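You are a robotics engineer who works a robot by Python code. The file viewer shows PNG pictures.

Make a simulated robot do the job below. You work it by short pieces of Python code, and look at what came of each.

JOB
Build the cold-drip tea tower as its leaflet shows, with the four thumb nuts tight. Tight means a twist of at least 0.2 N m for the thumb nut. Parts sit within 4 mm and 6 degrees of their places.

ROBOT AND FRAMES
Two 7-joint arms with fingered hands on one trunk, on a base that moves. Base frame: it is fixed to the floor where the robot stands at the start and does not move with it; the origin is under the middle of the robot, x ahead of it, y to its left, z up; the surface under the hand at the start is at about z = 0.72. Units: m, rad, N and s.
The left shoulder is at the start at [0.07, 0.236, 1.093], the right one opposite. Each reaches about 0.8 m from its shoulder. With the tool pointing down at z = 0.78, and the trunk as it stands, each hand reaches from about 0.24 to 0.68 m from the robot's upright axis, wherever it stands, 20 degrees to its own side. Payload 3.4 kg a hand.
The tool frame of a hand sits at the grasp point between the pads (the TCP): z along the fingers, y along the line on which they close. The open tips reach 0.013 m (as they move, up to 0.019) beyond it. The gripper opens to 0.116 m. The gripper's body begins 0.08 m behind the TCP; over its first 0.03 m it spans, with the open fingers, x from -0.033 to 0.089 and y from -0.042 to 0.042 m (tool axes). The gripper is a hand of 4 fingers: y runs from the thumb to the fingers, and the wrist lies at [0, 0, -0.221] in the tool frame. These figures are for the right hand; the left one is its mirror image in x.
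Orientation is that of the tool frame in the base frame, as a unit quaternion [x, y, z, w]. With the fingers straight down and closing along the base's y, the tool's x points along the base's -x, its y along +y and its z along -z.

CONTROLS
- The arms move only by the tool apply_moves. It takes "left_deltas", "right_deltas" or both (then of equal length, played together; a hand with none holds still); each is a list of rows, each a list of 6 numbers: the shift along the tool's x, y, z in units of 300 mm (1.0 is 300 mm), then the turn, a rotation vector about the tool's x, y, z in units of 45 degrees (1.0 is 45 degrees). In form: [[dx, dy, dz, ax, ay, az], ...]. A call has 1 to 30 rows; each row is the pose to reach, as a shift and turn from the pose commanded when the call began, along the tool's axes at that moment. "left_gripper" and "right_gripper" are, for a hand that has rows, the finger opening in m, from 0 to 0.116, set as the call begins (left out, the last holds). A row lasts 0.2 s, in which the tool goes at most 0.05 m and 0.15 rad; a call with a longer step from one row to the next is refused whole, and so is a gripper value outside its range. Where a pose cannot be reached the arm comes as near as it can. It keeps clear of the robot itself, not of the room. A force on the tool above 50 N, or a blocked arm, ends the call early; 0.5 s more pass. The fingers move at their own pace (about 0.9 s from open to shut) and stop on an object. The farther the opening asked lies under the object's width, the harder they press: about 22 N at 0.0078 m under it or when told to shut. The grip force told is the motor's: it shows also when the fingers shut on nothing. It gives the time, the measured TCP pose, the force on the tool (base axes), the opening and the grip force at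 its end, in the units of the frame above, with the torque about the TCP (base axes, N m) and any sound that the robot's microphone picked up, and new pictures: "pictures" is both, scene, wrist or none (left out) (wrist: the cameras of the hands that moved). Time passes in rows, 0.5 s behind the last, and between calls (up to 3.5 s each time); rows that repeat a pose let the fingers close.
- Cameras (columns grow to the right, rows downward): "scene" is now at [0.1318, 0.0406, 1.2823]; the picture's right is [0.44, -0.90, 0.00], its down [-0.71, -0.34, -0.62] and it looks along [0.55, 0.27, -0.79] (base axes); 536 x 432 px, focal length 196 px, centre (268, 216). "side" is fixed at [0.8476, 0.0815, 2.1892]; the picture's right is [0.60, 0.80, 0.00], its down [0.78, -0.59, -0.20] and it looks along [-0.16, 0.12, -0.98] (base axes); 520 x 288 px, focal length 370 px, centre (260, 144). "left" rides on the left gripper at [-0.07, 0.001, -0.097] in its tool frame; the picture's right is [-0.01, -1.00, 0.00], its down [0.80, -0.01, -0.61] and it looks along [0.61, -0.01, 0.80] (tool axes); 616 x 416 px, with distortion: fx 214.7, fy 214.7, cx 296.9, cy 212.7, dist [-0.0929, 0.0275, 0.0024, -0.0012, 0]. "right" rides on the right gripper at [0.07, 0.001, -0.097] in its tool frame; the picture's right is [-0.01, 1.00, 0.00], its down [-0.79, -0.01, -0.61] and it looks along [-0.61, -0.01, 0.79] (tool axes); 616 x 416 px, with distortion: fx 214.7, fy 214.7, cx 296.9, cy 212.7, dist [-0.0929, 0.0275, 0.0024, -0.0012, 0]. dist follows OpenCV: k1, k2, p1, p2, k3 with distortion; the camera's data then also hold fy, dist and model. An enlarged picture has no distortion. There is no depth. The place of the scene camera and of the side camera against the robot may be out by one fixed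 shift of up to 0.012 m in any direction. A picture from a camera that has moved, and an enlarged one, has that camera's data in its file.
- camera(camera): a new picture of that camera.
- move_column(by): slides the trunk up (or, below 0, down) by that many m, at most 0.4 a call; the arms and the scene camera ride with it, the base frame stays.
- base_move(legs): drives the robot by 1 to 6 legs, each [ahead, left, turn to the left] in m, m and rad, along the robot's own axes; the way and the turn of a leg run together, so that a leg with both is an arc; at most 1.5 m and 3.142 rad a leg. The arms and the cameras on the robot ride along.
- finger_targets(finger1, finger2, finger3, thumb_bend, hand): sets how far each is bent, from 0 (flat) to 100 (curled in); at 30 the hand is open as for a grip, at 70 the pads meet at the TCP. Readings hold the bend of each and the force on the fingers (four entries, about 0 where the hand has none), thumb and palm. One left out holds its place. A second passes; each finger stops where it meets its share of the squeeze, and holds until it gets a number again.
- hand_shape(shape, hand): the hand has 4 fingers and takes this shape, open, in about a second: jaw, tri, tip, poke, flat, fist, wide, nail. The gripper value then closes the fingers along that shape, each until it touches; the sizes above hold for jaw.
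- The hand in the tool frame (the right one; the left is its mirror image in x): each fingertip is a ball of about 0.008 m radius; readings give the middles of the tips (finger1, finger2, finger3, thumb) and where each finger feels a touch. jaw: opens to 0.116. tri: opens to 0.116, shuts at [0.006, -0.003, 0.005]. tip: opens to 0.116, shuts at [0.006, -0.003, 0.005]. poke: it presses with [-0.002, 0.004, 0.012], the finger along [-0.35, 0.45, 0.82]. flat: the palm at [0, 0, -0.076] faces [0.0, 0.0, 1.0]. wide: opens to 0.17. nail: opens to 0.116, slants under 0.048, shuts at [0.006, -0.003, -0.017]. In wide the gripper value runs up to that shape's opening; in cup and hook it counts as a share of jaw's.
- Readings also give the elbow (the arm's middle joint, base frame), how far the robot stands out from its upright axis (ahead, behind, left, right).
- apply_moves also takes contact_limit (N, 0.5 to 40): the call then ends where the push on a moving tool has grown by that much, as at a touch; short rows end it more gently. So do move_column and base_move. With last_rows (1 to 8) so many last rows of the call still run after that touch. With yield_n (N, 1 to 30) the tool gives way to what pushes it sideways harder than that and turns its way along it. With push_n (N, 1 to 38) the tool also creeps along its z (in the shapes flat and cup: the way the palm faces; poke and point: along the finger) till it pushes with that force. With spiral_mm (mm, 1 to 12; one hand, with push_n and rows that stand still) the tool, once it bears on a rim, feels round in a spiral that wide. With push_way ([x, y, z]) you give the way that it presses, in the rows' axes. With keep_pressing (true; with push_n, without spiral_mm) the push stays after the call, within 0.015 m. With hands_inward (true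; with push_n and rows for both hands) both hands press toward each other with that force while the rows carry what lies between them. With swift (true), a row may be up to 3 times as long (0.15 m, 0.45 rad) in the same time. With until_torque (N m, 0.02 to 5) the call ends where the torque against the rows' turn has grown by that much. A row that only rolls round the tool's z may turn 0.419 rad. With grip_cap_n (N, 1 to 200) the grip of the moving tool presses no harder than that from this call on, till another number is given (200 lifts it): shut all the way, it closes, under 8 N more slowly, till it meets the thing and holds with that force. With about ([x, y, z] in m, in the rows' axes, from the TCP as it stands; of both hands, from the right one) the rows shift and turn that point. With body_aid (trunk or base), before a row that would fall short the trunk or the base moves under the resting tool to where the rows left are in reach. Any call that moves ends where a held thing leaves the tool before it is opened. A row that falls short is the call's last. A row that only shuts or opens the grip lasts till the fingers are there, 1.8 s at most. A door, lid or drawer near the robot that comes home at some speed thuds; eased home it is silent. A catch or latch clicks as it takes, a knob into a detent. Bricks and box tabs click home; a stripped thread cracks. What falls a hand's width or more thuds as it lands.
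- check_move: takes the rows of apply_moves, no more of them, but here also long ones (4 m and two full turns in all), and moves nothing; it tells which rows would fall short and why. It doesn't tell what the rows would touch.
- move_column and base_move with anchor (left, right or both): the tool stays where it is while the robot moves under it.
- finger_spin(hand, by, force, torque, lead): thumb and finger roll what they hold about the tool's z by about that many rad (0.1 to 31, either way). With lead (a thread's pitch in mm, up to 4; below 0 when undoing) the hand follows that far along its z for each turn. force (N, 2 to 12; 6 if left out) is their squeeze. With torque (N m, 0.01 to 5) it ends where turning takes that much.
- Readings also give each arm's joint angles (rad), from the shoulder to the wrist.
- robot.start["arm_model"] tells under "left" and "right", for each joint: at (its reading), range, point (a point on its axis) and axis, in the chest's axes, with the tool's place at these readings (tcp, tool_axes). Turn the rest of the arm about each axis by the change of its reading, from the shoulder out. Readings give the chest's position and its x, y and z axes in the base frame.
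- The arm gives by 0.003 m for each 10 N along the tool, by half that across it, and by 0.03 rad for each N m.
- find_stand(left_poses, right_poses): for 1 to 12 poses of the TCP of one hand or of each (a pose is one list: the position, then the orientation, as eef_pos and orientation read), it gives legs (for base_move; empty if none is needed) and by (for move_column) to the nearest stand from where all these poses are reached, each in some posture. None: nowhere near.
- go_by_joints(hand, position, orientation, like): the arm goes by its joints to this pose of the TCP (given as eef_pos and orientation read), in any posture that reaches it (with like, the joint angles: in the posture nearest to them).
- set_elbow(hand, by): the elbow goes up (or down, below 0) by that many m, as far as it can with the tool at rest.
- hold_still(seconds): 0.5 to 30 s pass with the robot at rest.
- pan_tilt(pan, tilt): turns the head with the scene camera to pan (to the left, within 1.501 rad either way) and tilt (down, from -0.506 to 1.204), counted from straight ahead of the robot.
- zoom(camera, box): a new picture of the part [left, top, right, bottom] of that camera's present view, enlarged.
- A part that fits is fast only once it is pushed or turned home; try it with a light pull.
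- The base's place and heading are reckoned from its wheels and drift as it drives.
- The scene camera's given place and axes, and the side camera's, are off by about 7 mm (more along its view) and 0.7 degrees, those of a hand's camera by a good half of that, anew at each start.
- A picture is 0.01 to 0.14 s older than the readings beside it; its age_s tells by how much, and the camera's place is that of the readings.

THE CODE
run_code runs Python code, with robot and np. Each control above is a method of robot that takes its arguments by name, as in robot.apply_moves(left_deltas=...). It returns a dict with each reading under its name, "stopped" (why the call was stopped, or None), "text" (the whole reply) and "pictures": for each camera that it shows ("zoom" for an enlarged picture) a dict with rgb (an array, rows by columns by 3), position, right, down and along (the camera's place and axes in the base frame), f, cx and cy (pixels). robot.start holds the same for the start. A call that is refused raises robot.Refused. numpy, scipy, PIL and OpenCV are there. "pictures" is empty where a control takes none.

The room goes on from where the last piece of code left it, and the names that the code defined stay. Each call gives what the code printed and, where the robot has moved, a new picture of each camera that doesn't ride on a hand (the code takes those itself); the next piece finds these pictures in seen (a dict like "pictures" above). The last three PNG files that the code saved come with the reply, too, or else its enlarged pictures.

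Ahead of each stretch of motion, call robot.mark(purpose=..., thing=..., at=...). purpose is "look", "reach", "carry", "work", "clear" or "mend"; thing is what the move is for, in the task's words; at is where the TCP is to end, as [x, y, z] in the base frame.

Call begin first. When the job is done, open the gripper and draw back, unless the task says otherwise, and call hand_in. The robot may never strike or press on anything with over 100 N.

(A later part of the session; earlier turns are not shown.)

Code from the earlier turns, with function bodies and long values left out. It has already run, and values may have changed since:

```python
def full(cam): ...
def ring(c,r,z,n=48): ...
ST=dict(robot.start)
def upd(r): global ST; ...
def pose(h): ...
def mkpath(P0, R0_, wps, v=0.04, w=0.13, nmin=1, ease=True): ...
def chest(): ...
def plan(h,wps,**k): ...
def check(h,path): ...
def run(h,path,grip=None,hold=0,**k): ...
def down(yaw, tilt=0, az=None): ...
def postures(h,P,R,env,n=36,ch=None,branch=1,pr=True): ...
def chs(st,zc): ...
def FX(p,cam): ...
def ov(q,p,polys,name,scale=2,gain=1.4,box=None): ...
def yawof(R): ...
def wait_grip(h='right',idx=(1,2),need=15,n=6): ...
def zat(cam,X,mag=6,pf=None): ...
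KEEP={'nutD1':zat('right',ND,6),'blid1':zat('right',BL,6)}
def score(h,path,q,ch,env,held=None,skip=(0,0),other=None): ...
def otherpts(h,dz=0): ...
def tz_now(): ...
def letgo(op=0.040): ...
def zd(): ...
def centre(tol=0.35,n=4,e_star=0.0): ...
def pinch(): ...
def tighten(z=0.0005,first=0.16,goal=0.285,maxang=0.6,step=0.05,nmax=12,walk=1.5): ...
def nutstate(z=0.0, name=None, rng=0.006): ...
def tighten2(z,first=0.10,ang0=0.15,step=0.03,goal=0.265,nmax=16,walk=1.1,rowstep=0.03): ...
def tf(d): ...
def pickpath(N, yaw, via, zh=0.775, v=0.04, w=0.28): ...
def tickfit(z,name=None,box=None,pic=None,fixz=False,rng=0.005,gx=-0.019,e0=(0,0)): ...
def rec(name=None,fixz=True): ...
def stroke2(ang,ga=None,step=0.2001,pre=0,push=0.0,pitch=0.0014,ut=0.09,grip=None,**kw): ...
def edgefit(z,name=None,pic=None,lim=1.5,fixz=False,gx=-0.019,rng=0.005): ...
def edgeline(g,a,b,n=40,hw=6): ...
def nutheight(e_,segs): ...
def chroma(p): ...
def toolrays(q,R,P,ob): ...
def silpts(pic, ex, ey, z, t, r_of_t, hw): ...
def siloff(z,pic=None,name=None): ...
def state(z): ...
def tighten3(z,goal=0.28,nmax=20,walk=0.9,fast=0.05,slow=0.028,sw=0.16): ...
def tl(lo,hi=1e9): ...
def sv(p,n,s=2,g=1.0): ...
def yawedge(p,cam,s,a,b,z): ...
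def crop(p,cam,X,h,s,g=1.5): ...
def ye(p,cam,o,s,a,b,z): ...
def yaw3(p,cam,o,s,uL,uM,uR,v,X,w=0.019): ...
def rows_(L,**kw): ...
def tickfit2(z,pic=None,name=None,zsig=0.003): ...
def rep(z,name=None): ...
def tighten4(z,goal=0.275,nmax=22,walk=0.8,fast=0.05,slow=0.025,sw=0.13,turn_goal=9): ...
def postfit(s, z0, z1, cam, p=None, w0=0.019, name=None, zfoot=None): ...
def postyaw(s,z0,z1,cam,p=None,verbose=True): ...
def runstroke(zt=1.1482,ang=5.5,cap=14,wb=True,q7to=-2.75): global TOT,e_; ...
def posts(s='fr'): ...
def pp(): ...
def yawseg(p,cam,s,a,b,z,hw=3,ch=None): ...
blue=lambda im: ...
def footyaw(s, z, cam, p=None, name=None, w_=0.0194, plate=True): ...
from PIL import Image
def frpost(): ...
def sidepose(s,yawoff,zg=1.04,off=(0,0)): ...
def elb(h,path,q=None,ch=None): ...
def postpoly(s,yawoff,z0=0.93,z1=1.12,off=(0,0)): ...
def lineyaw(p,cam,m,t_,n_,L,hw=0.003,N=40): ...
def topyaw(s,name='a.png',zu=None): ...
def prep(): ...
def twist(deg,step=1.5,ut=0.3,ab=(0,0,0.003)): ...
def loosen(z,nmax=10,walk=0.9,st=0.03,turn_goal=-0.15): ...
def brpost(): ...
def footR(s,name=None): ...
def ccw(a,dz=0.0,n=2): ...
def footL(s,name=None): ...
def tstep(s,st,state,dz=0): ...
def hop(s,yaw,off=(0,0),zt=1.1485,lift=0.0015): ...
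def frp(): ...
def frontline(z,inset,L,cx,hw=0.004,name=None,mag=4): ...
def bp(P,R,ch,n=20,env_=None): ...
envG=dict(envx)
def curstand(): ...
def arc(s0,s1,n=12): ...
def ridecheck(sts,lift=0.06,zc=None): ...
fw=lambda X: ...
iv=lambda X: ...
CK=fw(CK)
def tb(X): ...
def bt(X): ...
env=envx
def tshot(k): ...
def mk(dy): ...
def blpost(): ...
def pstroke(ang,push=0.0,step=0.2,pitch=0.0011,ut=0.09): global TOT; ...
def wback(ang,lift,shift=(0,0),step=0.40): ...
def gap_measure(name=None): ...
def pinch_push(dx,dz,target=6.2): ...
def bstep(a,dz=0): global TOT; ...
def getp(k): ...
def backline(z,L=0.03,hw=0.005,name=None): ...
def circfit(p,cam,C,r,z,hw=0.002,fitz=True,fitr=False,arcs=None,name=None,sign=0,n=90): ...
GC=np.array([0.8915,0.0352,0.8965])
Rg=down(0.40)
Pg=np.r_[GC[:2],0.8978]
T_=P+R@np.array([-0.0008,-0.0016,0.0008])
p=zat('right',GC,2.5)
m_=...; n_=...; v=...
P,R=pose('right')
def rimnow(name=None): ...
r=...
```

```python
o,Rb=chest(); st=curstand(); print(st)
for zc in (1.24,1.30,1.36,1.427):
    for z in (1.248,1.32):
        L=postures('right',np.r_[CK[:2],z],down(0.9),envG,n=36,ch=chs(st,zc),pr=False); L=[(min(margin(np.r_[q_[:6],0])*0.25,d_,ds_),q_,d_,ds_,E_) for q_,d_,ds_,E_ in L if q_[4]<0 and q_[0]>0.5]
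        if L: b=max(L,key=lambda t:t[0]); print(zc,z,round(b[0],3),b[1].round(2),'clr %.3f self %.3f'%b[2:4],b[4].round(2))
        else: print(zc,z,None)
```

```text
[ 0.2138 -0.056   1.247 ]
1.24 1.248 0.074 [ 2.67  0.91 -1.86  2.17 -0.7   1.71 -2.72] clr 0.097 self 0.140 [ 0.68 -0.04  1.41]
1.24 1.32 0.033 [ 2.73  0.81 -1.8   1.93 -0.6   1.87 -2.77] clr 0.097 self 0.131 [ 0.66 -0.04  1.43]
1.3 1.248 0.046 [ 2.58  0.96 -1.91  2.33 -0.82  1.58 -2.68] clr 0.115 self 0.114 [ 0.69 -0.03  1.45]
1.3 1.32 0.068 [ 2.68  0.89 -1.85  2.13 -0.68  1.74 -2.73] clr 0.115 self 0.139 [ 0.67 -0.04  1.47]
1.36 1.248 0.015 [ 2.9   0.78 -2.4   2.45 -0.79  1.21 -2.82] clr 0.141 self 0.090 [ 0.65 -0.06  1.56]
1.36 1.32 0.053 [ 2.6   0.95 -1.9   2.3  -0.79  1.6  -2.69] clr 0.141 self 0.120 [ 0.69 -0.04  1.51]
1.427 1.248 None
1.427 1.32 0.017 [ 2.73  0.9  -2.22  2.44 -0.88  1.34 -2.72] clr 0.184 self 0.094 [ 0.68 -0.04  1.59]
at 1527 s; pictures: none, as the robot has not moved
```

```python
P,R=pose('right'); y0=yawof(R); q0=np.array(ST['right_joint angles'])
GH=np.r_[np.vstack([ring([0,0],r_,z_,12) for r_,z_ in((0.045,0.02),(0.0565,0.045),(0.0565,0.075),(0.04,0.11),(0.022,0.13))]),[[0,0,0.176]]]
def gpath(yend,zt=1.38):
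    f=lambda t:down(y0+(yend-y0)*t)
    return mkpath(P,R,[(bt([0.83,-0.22,1.06]),f(0.12)),(bt([0.80,-0.02,1.19]),f(0.38)),(bt([0.69,0.13,1.32]),f(0.68)),(bt([0.56,0.18,zt-0.005]),f(0.9)),(np.r_[CK[:2],zt],f(1))],v=0.036,w=0.13)
for yend in (3.0,3.55):
    pth=gpath(yend); print(len(pth),score('right',pth,q0,chest(),env if 'globe' not in env else {k:v for k,v in env.items() if k!='globe'},held=GH,other=otherpts('left')),check('right',pth))
elb('right',pth[::2]+[pth[-1],(pth[-1][0]-[0,0,0.022],pth[-1][1])])
```

```text
26 ({'arm': 0.06, 'hand': 0.05, 'mar': -0.155, 'self': 0.086, 'err': 0.0, 'heldenv': 0.042, 'heldarm': 0.093, 'other': 0.245}, array([ 1.4955,  0.7709, -0.799 ,  2.3127, -1.0766,  2.1193,  1.8956])) every row is in reach
28 ({'arm': 0.06, 'hand': 0.05, 'mar': -0.145, 'self': 0.085, 'err': 0.0, 'heldenv': 0.042, 'heldarm': 0.093, 'other': 0.241}, array([ 1.5044,  0.777 , -0.8082,  2.3127, -1.0744,  2.1122,  1.3411])) every row is in reach
[ 0.833 -0.313  1.016] [ 1.42  2.36 -2.27  1.36 -1.23  0.83  1.61] E [ 0.6  -0.3   1.44] clr 0.060 rightwall
[ 0.832 -0.249  1.045] [ 1.27  2.36 -2.11  1.6  -1.32  0.83  1.64] E [ 0.61 -0.3   1.46] clr 0.063 backwall
[ 0.828 -0.188  1.078] [ 1.18  2.36 -1.93  1.78 -1.39  0.9   1.64] E [ 0.61 -0.29  1.48] clr 0.067 backwall
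[ 0.823 -0.129  1.114] [ 1.13  2.34 -1.76  1.92 -1.43  1.    1.61] E [ 0.62 -0.28  1.5 ] clr 0.072 backwall
[ 0.815 -0.071  1.152] [ 1.11  2.3  -1.57  2.01 -1.43  1.13  1.55] E [ 0.63 -0.27  1.5 ] clr 0.080 backwall
[ 0.799 -0.018  1.191] [ 1.11  2.24 -1.39  2.08 -1.41  1.27  1.47] E [ 0.64 -0.26  1.5 ] clr 0.096 backwall
[0.778 0.029 1.229] [ 1.13  2.15 -1.22  2.12 -1.38  1.42  1.38] E [ 0.66 -0.25  1.49] clr 0.117 backwall
[0.751 0.074 1.266] [ 1.14  2.   -1.05  2.14 -1.36  1.58  1.31] E [ 0.68 -0.22  1.48] clr 0.144 backwall
[0.718 0.112 1.3  ] [ 1.16  1.83 -0.9   2.14 -1.33  1.74  1.24] E [ 0.7  -0.19  1.46] clr 0.177 backwall
[0.678 0.135 1.327] [ 1.2   1.65 -0.79  2.17 -1.31  1.89  1.19] E [ 0.72 -0.15  1.45] clr 0.170 backwall
[0.633 0.154 1.352] [ 1.26  1.44 -0.72  2.19 -1.27  2.03  1.18] E [ 0.73 -0.1   1.43] clr 0.159 backwall
[0.584 0.172 1.371] [ 1.35  1.2  -0.72  2.19 -1.23  2.13  1.17] E [ 0.73 -0.03  1.42] clr 0.159 backwall
[0.524 0.181 1.378] [ 1.42  0.98 -0.76  2.22 -1.18  2.15  1.21] E [0.72 0.03 1.42] clr 0.173 backwall
[0.466 0.164 1.38 ] [ 1.49  0.81 -0.8   2.3  -1.09  2.12  1.32] E [0.7  0.07 1.43] clr 0.192 backwall
[0.454 0.16  1.38 ] [ 1.5   0.78 -0.81  2.31 -1.07  2.11  1.34] E [0.69 0.08 1.43] clr 0.198 backwall
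[0.454 0.16  1.358] [ 1.44  0.81 -0.82  2.36 -1.13  2.08  1.32] E [0.7  0.07 1.42] clr 0.194 backwall
at 1527 s; pictures: scene, side
```

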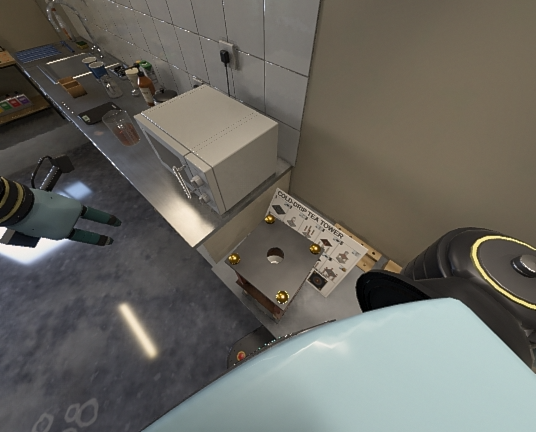

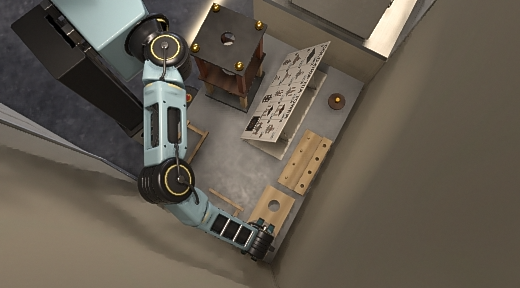

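```python
pth=gpath(3.3,zt=1.37); c=check('right',pth); print(len(pth),c)
if 'every row' in c:
    r=run('right',pth); P,R=pose('right'); print(r['stopped'],P-pth[-1][0],R[:,2].round(4),np.round(ST['right_joint angles'],2),tb(np.array(ST['right_elbow'])),ST['chest position'],ST['right_wrist_force'],ST['right_finger forces'],rimnow())
    p=zat('scene',np.r_[CK[:2],1.2],2.6); KEEP['gl_above']=(P,R,p); sv(p,'a.png',2,1.4); sv(zat('right',np.r_[CK[:2],1.17],3),'b.png',2,1.6)
```

```text
27 every row is in reach
None [ 0.0006 -0.0019  0.0012] [-0.0041  0.0017 -1.    ] [ 1.88  0.95 -1.21  2.35 -0.99  1.85  1.45] [0.7103 0.0272 1.4948] [0.2137, 0.0388, 1.4275] [0.4, 0.4, -3.1] [17.6, 18.5, 18.9, 0.0, 18.0, 0.1] (array([0.8, 0.4, 0.1]), 0.068)
at 1534 s; pictures: scene, side, a.png, b.png
```

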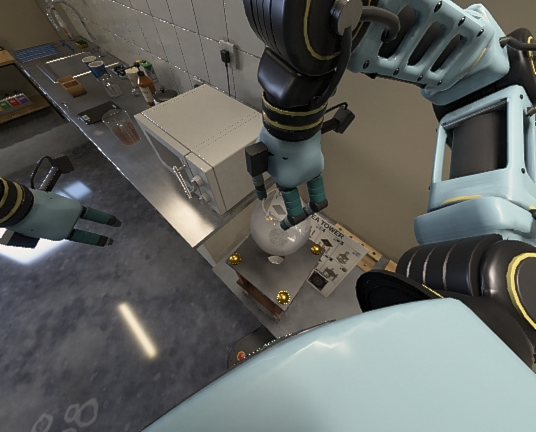

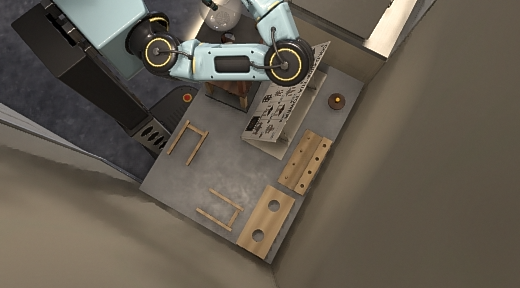

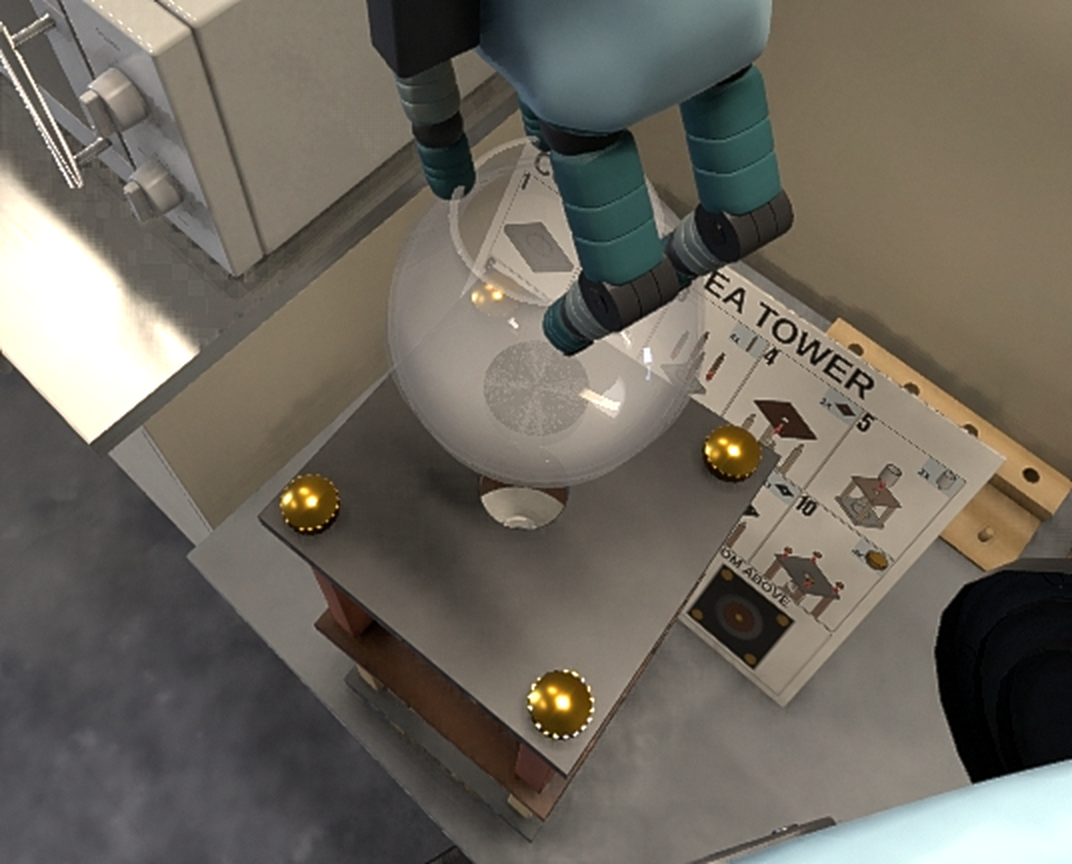

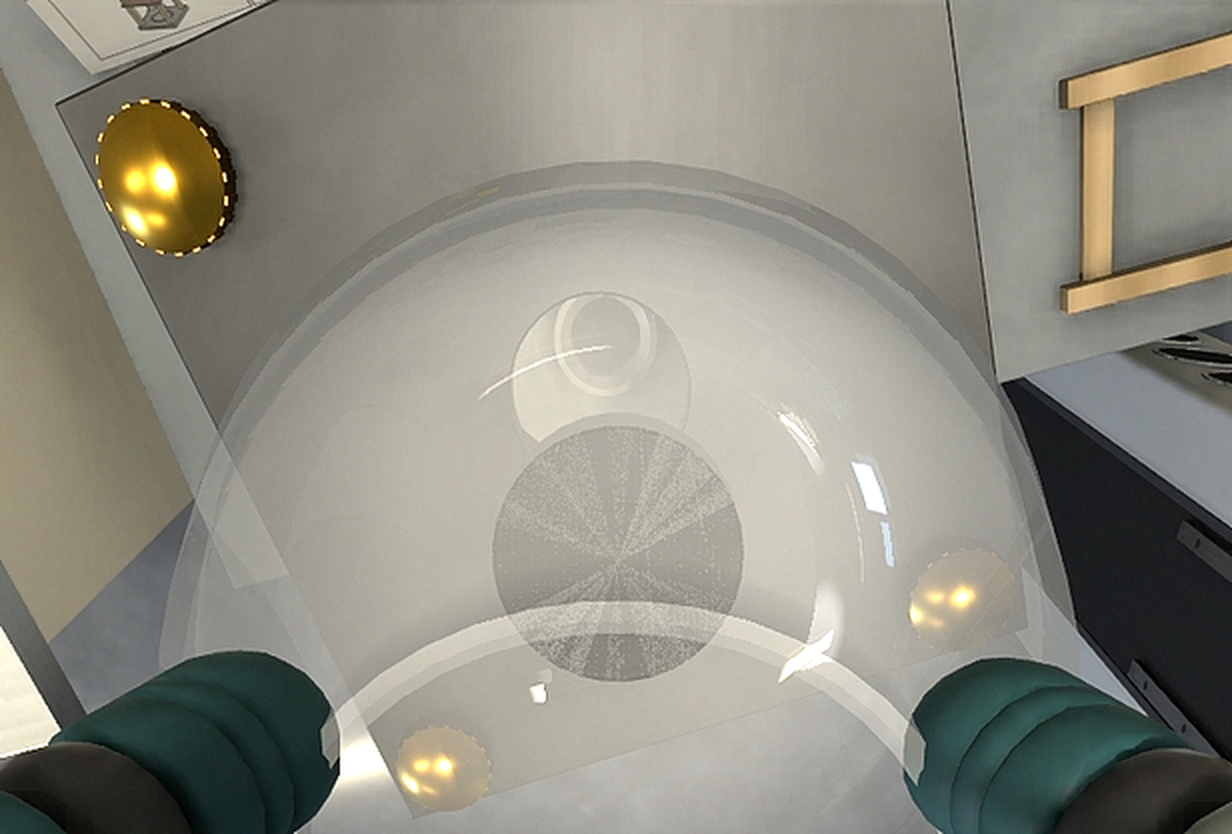

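```python
def boss_hole(name='a.png',mag=5,H0=None):
    P,R=pose('right'); B0=P+R@np.array([0.0008,0.0004,0.1165]); H0=np.r_[CK[:2],1.132] if H0 is None else H0; yw=yawof(R)
    p=zat('right',(B0+H0)/2,mag); q=FX(p,'right')
    b=circfit(p,'right',B0,0.0209,B0[2],hw=0.003,fitz=False,fitr=True,sign=1,arcs=[(yw+np.pi-1.7,yw+np.pi+1.7),(yw-0.5,yw+0.5)])
    h=circfit(p,'right',H0,0.023,1.132,hw=0.004,fitz=False,fitr=True,arcs=[(yw+np.pi-1.9,yw+np.pi+1.9)])
    ov(q,p,[y_[None] for y_ in np.r_[ring(b[0][:2],b[0][3],b[0][2],24),ring(h[0][:2],h[0][3],1.132,24)]],name,2,1.7)
    print('boss',b,'in tool',(R.T@(b[0][:3]-P)*1000).round(1),'hole',h,'hole-boss mm',((h[0][:2]-b[0][:2])*1000).round(1)); return b[0],h[0]
b_,h_=boss_hole()
```

```text
boss (array([0.3462, 0.3296, 1.2547, 0.0214]), 66, 0.042) in tool [ -0.    1.2 116.5] hole (array([0.3476, 0.3337, 1.132 , 0.0227]), 48, 0.084) hole-boss mm [1.4 4.1]
at 1534 s; pictures: a.png
```

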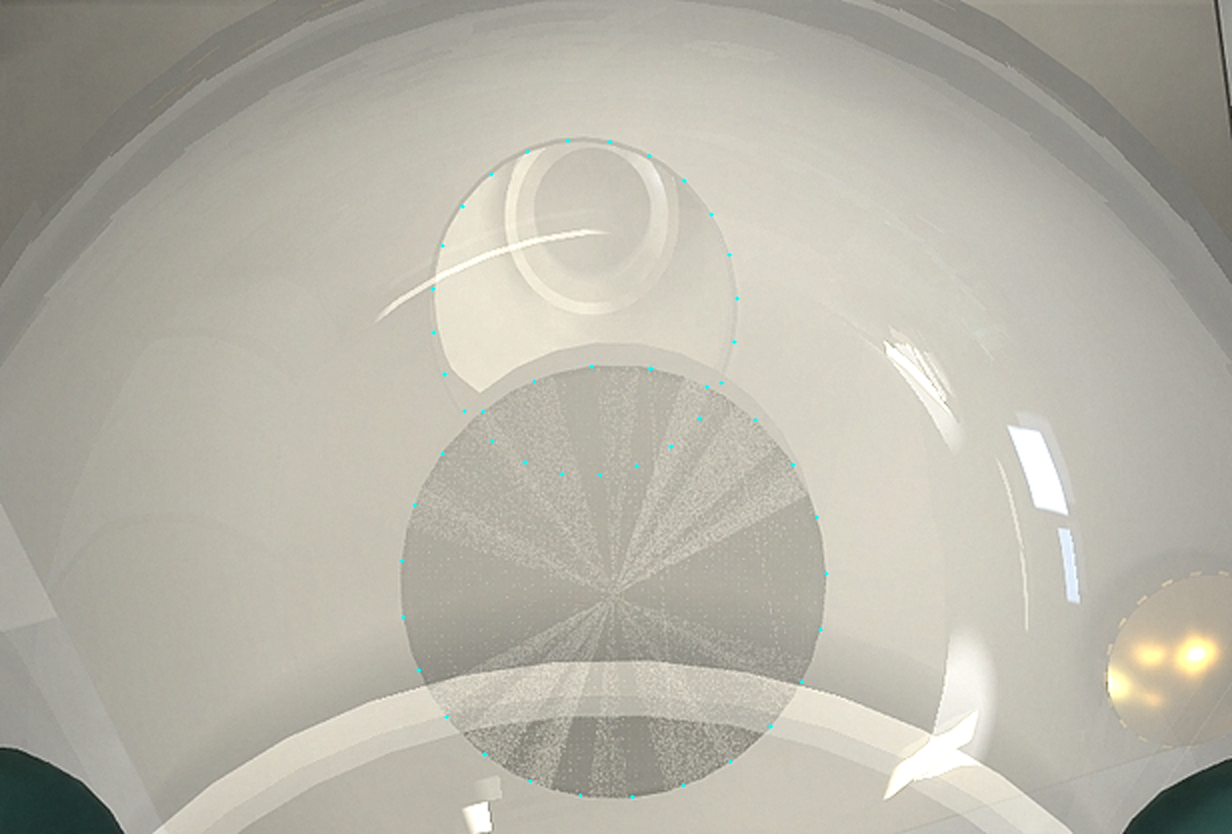

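```python
print({k:v for k,v in ST.items() if k!='text'})
P,R=pose('right'); print(P,yawof(R),CK)
b_,h_=boss_hole('a.png')
sv(full('scene'),'b.png',2,1.2)
sv(full('right'),'c.png',1.7,1.3)
```

```text
{'stopped': None, 'clock': 1534.0, 'left_eef_pos': [0.0292, 0.4658, 1.2868], 'left_orientation': [-0.438, 0.889, 0.058, 0.124], 'left_wrist_force': [-0.6, 0.1, -0.1], 'left_ft_torque': [0.03, 0.02, -0.02], 'left_finger_gap': 0.0142, 'left_grip_force': 0.0, 'left_shape': 'jaw', 'left_bend': [65.0, 65.0, 65.0, 65.0], 'left_finger forces': [0.1, 0.0, 0.0, 0.0, 0.1, 0.1], 'left_fingertips': [[-0.0184, 0.0151, 0.0055], [0.0181, 0.016, 0.0047], [0.0185, -0.0157, 0.0045], [-0.0197, -0.0148, 0.0055]], 'left_joint angles': [1.391, 0.929, -1.133, 2.093, -1.621, 1.621, -1.189], 'left_elbow': [-0.2469, 0.2487, 1.4062], 'right_eef_pos': [0.3465, 0.3306, 1.3712], 'right_orientation': [0.997, 0.081, -0.002, -0.001], 'right_wrist_force': [0.4, 0.4, -3.1], 'right_ft_torque': [0.01, 0.0, 0.05], 'right_finger_gap': 0.0482, 'right_grip_force': 18.2, 'right_shape': 'jaw', 'right_bend': [53.0, 53.0, 54.0, 54.0], 'right_finger forces': [17.6, 18.5, 18.9, 0.0, 18.0, 0.1], 'right_fingertips': [[0.0187, 0.0335, 0.0047], [-0.0188, 0.0328, 0.0037], [-0.0195, -0.0321, 0.0045], [0.0184, -0.0312, 0.0032]], 'right_touch': [[0.0168, 0.0277, 0.0039], [-0.0168, 0.03, 0.0037], [-0.0174, -0.028, 0.004], [0.0156, -0.027, 0.004]], 'right_joint angles': [1.883, 0.953, -1.208, 2.349, -0.993, 1.854, 1.447], 'right_elbow': [0.6337, 0.3137, 1.4948], "right joints allow a turn about the tool's z of": [1.745, -4.538], 'trunk travel left (down, up)': [-0.932, 0.008], 'robot x, y, heading': [0.2126, 0.0378, 1.661], 'stands out': [0.497, 0.263, 0.509, 0.512], 'chest position': [0.2137, 0.0388, 1.4275], 'chest axes': [[-0.0921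, 0.9957, -0.0025], [-0.9957, -0.0921, 0.0002], [-0.0001, 0.0025, 1.0]], 'head pan, tilt': [-0.499, 0.998]}
[0.3465 0.3306 1.3712] -2.979456854600159 [0.3459 0.3325 1.1295]
boss (array([0.3462, 0.3296, 1.2547, 0.0214]), 66, 0.032) in tool [ -0.    1.2 116.5] hole (array([0.3476, 0.3337, 1.132 , 0.0227]), 49, 0.052) hole-boss mm [1.4 4.1]
at 1534 s; pictures: a.png, b.png, c.png
```

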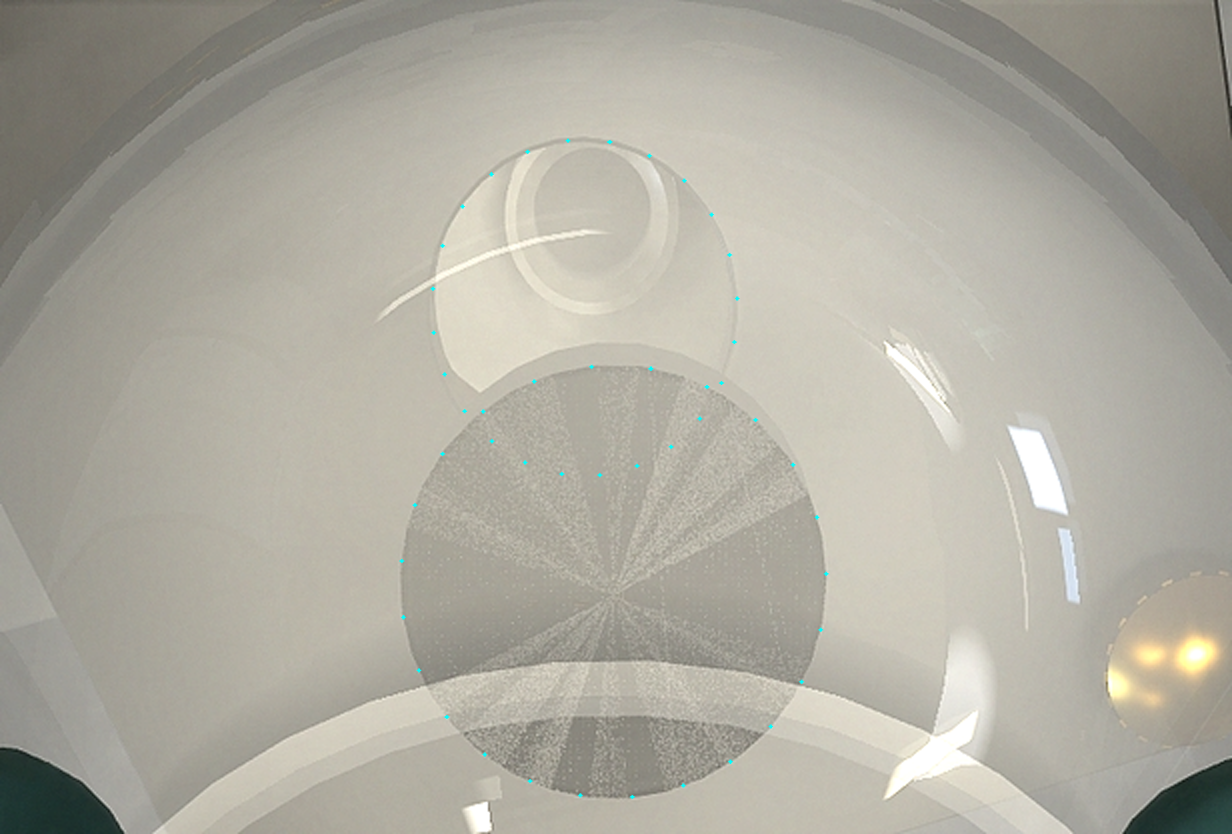

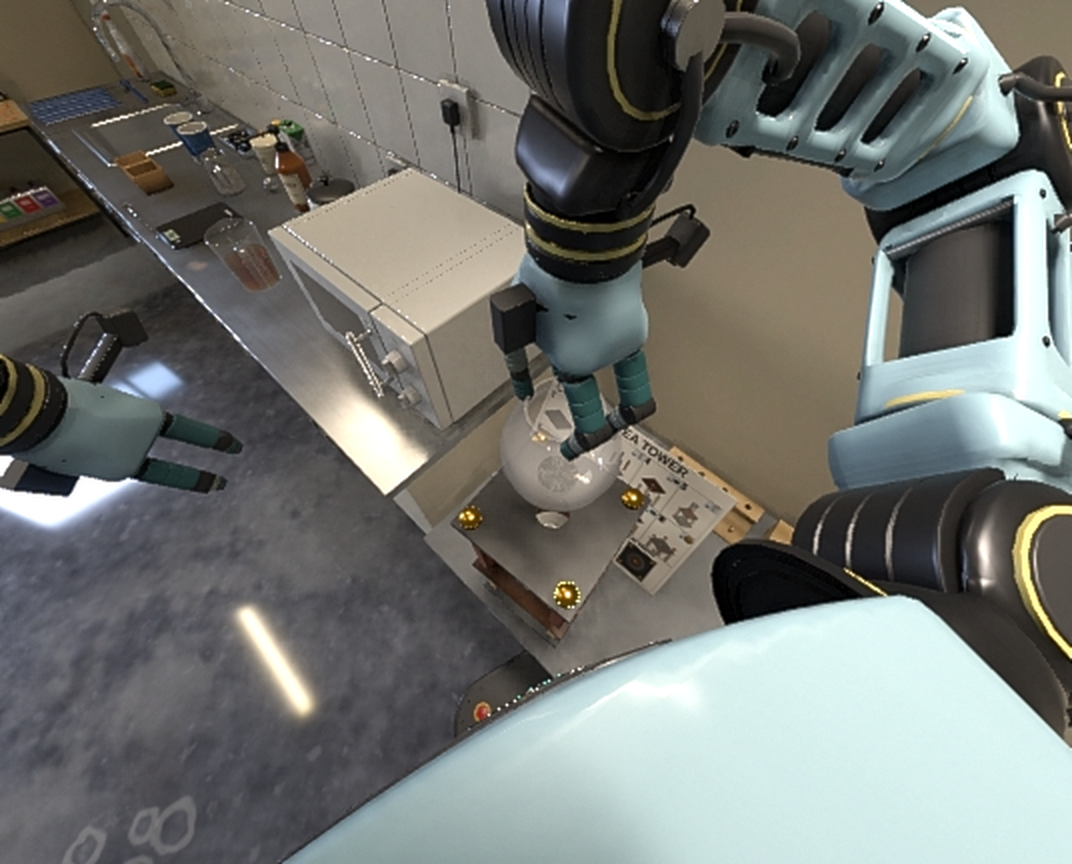

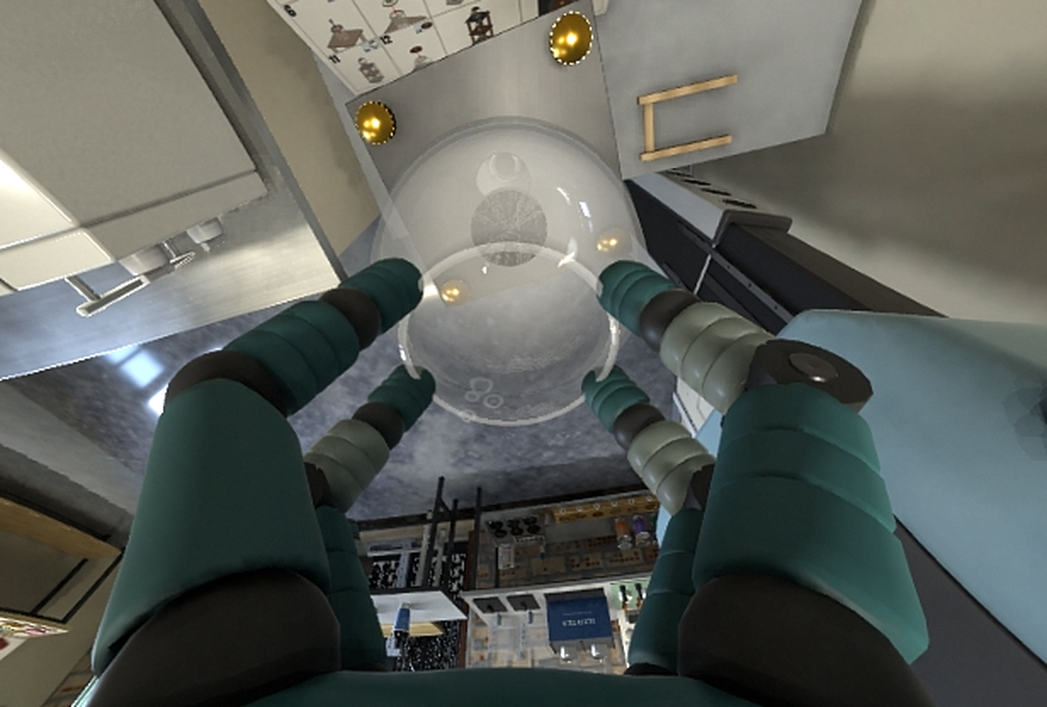

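```python
p=zat('scene',np.array([0.3462,0.331,1.21]),5); sv(p,'a.png',2,1.4)
print(p['position'])
```

```text
[0.2414 0.1631 1.6084]
at 1534 s; pictures: a.png
```

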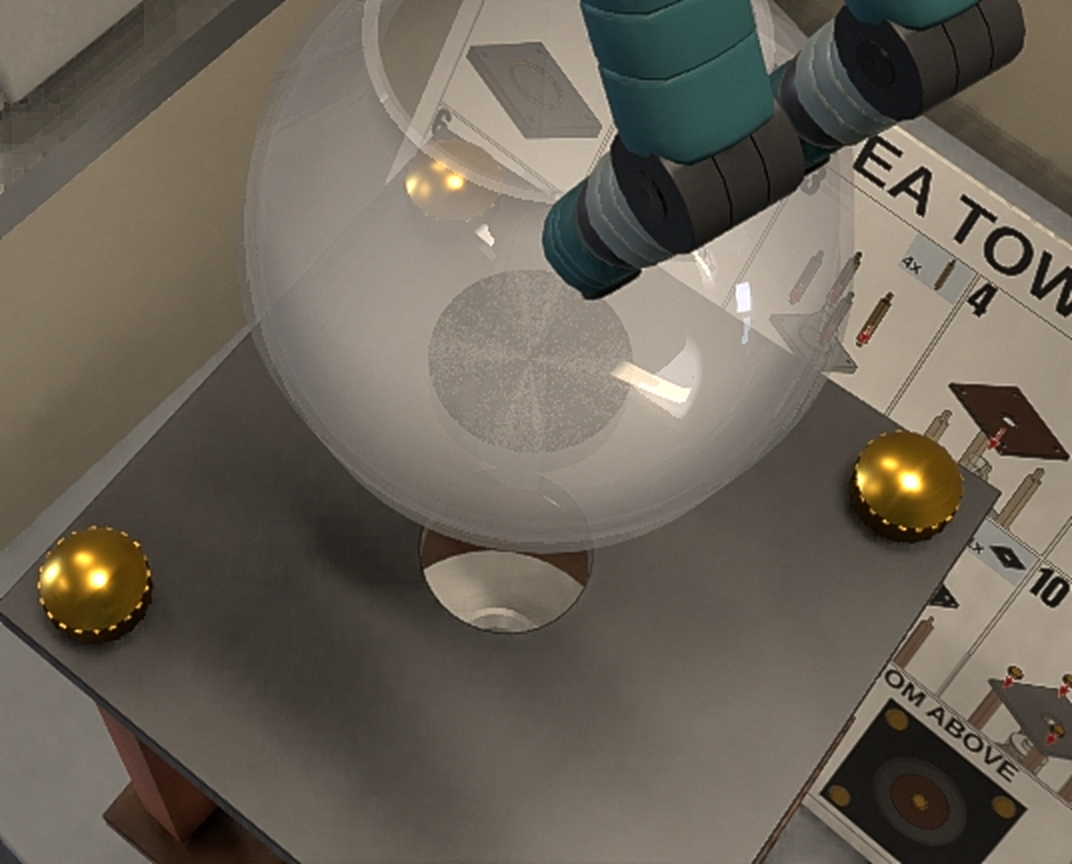

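```python
robot.mark(purpose='carry',thing='globe',at=[0.3476,0.3337,1.2485])
r=upd(robot.move_column(by=-0.092,contact_limit=5))
print(r['stopped'],ST['right_eef_pos'],ST['right_wrist_force'],ST['chest position'])
b_,h_=boss_hole('a.png')
print(rimnow())
p=zat('scene',np.array([0.3462,0.331,1.15]),4); sv(p,'b.png',2,1.4)
```

```text
None [0.3462, 0.3303, 1.2794] [0.7, -0.6, -3.0] [0.2141, 0.0373, 1.3332]
boss (array([0.3459, 0.3294, 1.1629, 0.0214]), 60, 0.075) in tool [  0.    1.1 116.5] hole (array([0.3478, 0.3339, 1.132 , 0.0222]), 49, 0.154) hole-boss mm [1.9 4.5]
(array([0.8, 0.4, 0.3]), 0.042)
at 1541 s; pictures: scene, side, a.png, b.png
```

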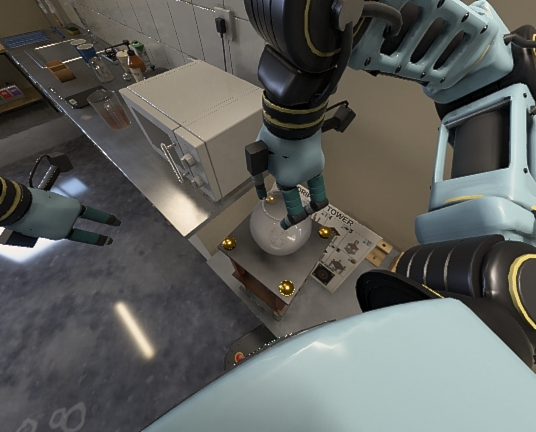

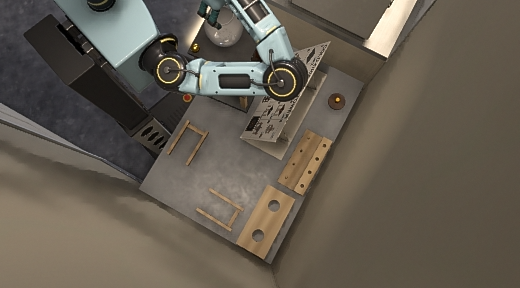

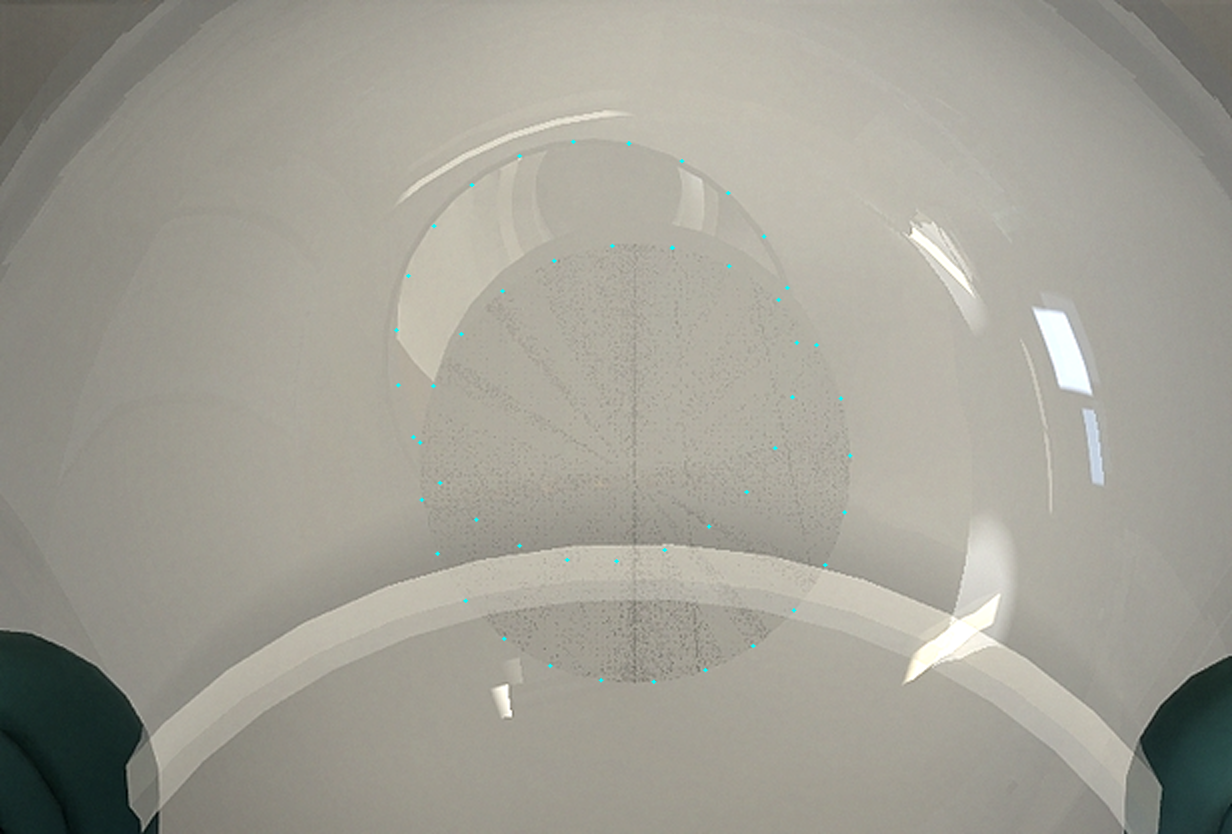

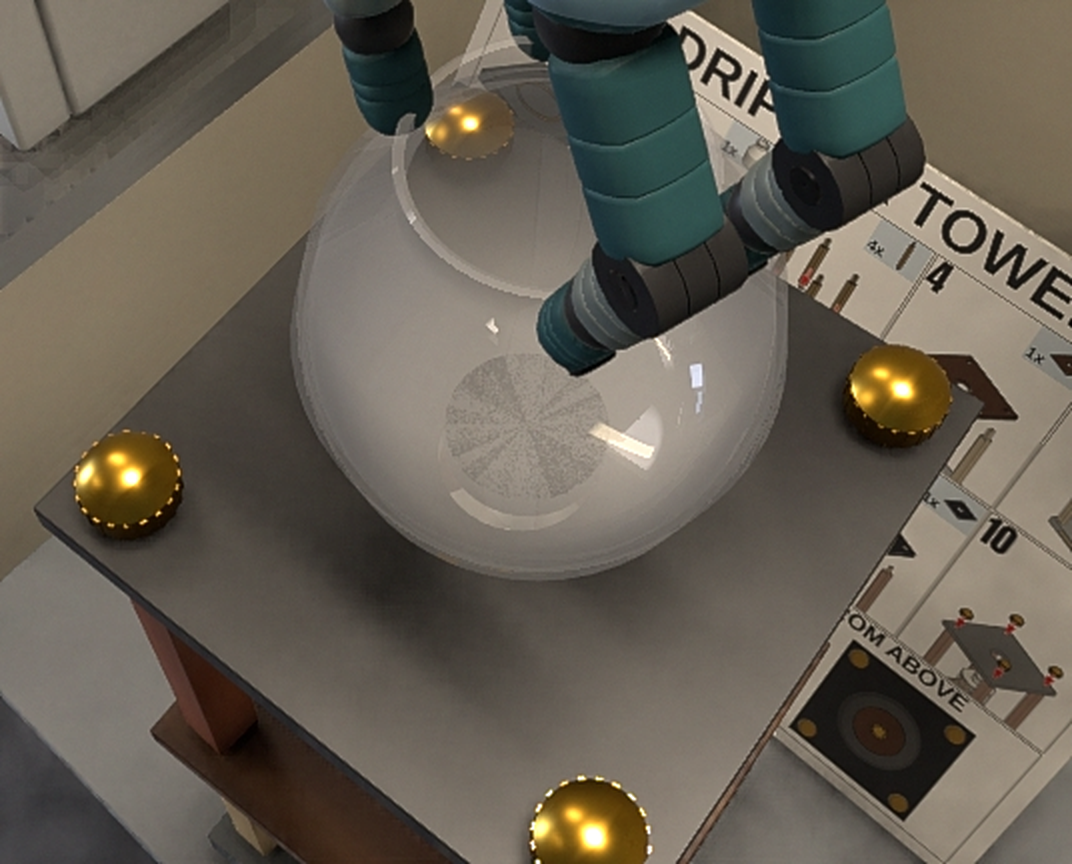

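```python
P,R=pose('right'); Rg=down(yawof(R))
T1=P+np.array([0.0018,0.0045,-0.012])
path=plan('right',[(T1,Rg)],v=0.005,ease=False)
print(check('right',path+[(T1+[0,0,-0.022],Rg)]))
r=run('right',path,contact_limit=3)
print(r['stopped'],ST['right_eef_pos'],ST['right_wrist_force'],ST['chest position'])
b_,h_=boss_hole('a.png')
p=zat('scene',np.array([0.3462,0.331,1.14]),6); sv(p,'b.png',2,1.4)
```

```text
every row is in reach
None [0.348, 0.3355, 1.266] [-0.3, 0.3, -2.8] [0.214, 0.0375, 1.3332]
boss (array([0.3487, 0.334 , 1.1495, 0.0214]), 64, 0.039) in tool [  0.    1.1 116.5] hole (array([0.3469, 0.3341, 1.132 , 0.0228]), 51, 0.091) hole-boss mm [-1.8  0.1]
at 1542 s; pictures: scene, side, a.png, b.png
```

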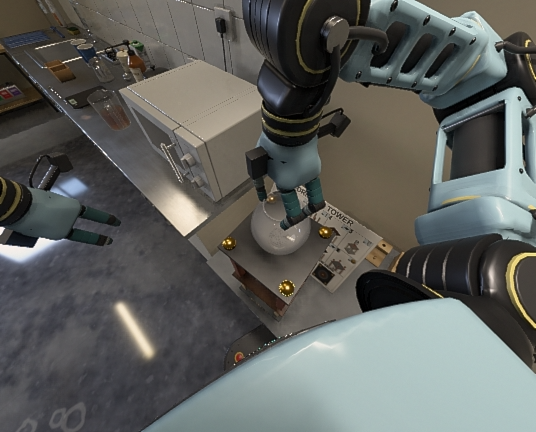

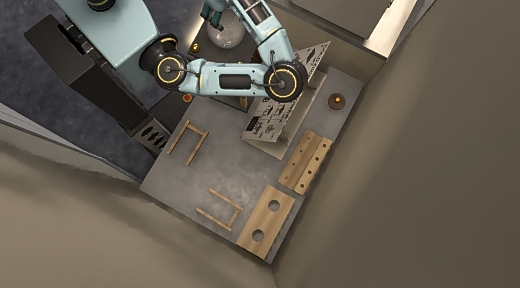

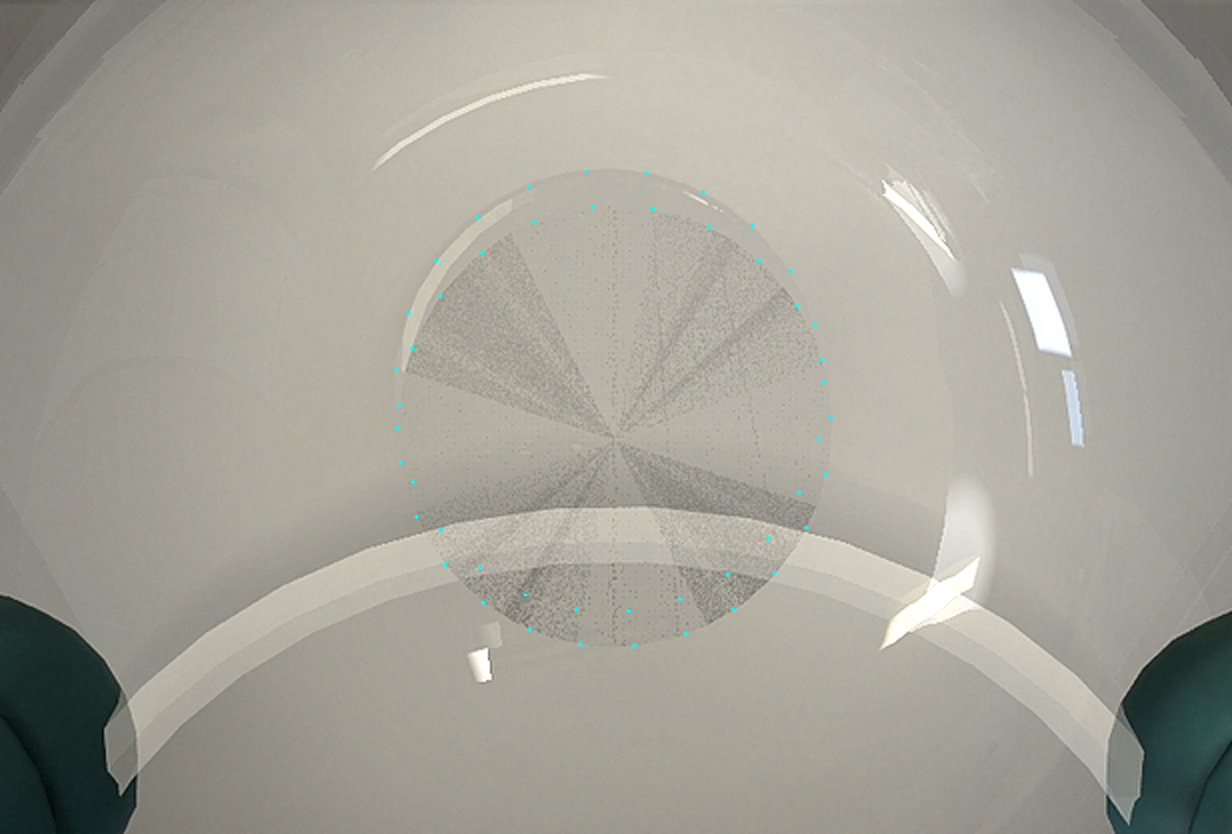

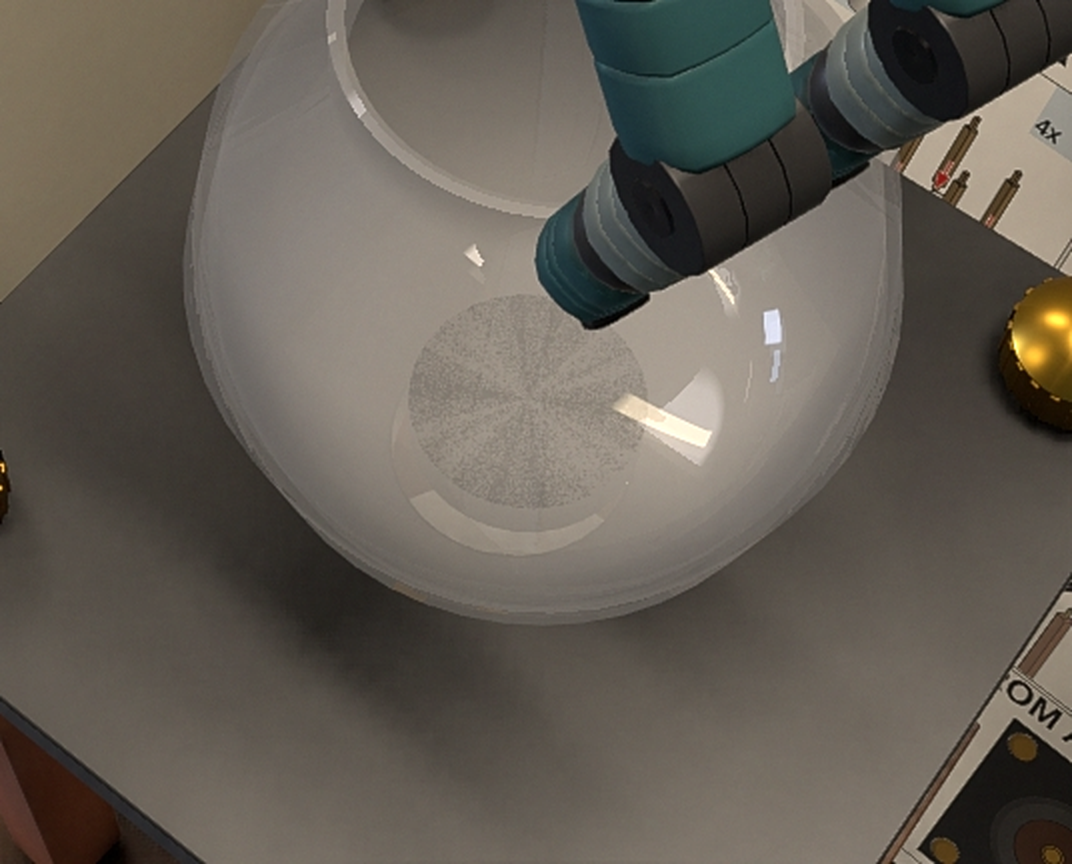

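```python
p=zat('scene',np.array([0.3475,0.334,1.14]),6); q=FX(p,'scene')
im=np.asarray(p['rgb']).astype(float); 
c=im[150:300,170:350]; c=(c-np.percentile(c,2))/(np.percentile(c,95)-np.percentile(c,2)); Image.fromarray((np.clip(c,0,1)*255).astype('uint8')).resize((1080,900),Image.LANCZOS).save('b.png')
bb=circfit(p,'scene',np.array([0.3487,0.334,1.1495]),0.0214,1.1495,hw=0.004,fitz=False,fitr=True,sign=1)
az=np.arctan2(0.163-0.334,0.241-0.348)
hh=circfit(p,'scene',np.array([0.3469,0.3341,1.132])+np.r_[bb[0][:2]-[0.3487,0.334],0],0.023,1.132,hw=0.002,fitz=False,fitr=True,arcs=[(az-1.7,az+1.2)])
print(bb,hh,(hh[0][:2]-bb[0][:2])*1000)
ov(q,p,[y_[None] for y_ in np.r_[ring(bb[0][:2],bb[0][3],bb[0][2],24),ring(hh[0][:2],hh[0][3],1.132,24)]],'a.png',2,1.5)
```

```text
(array([0.3454, 0.3336, 1.1495, 0.0213]), 88, 0.128) (array([0.3435, 0.3342, 1.132 , 0.0225]), 42, 0.042) [-1.9  0.6]
at 1542 s; pictures: b.png, a.png
```

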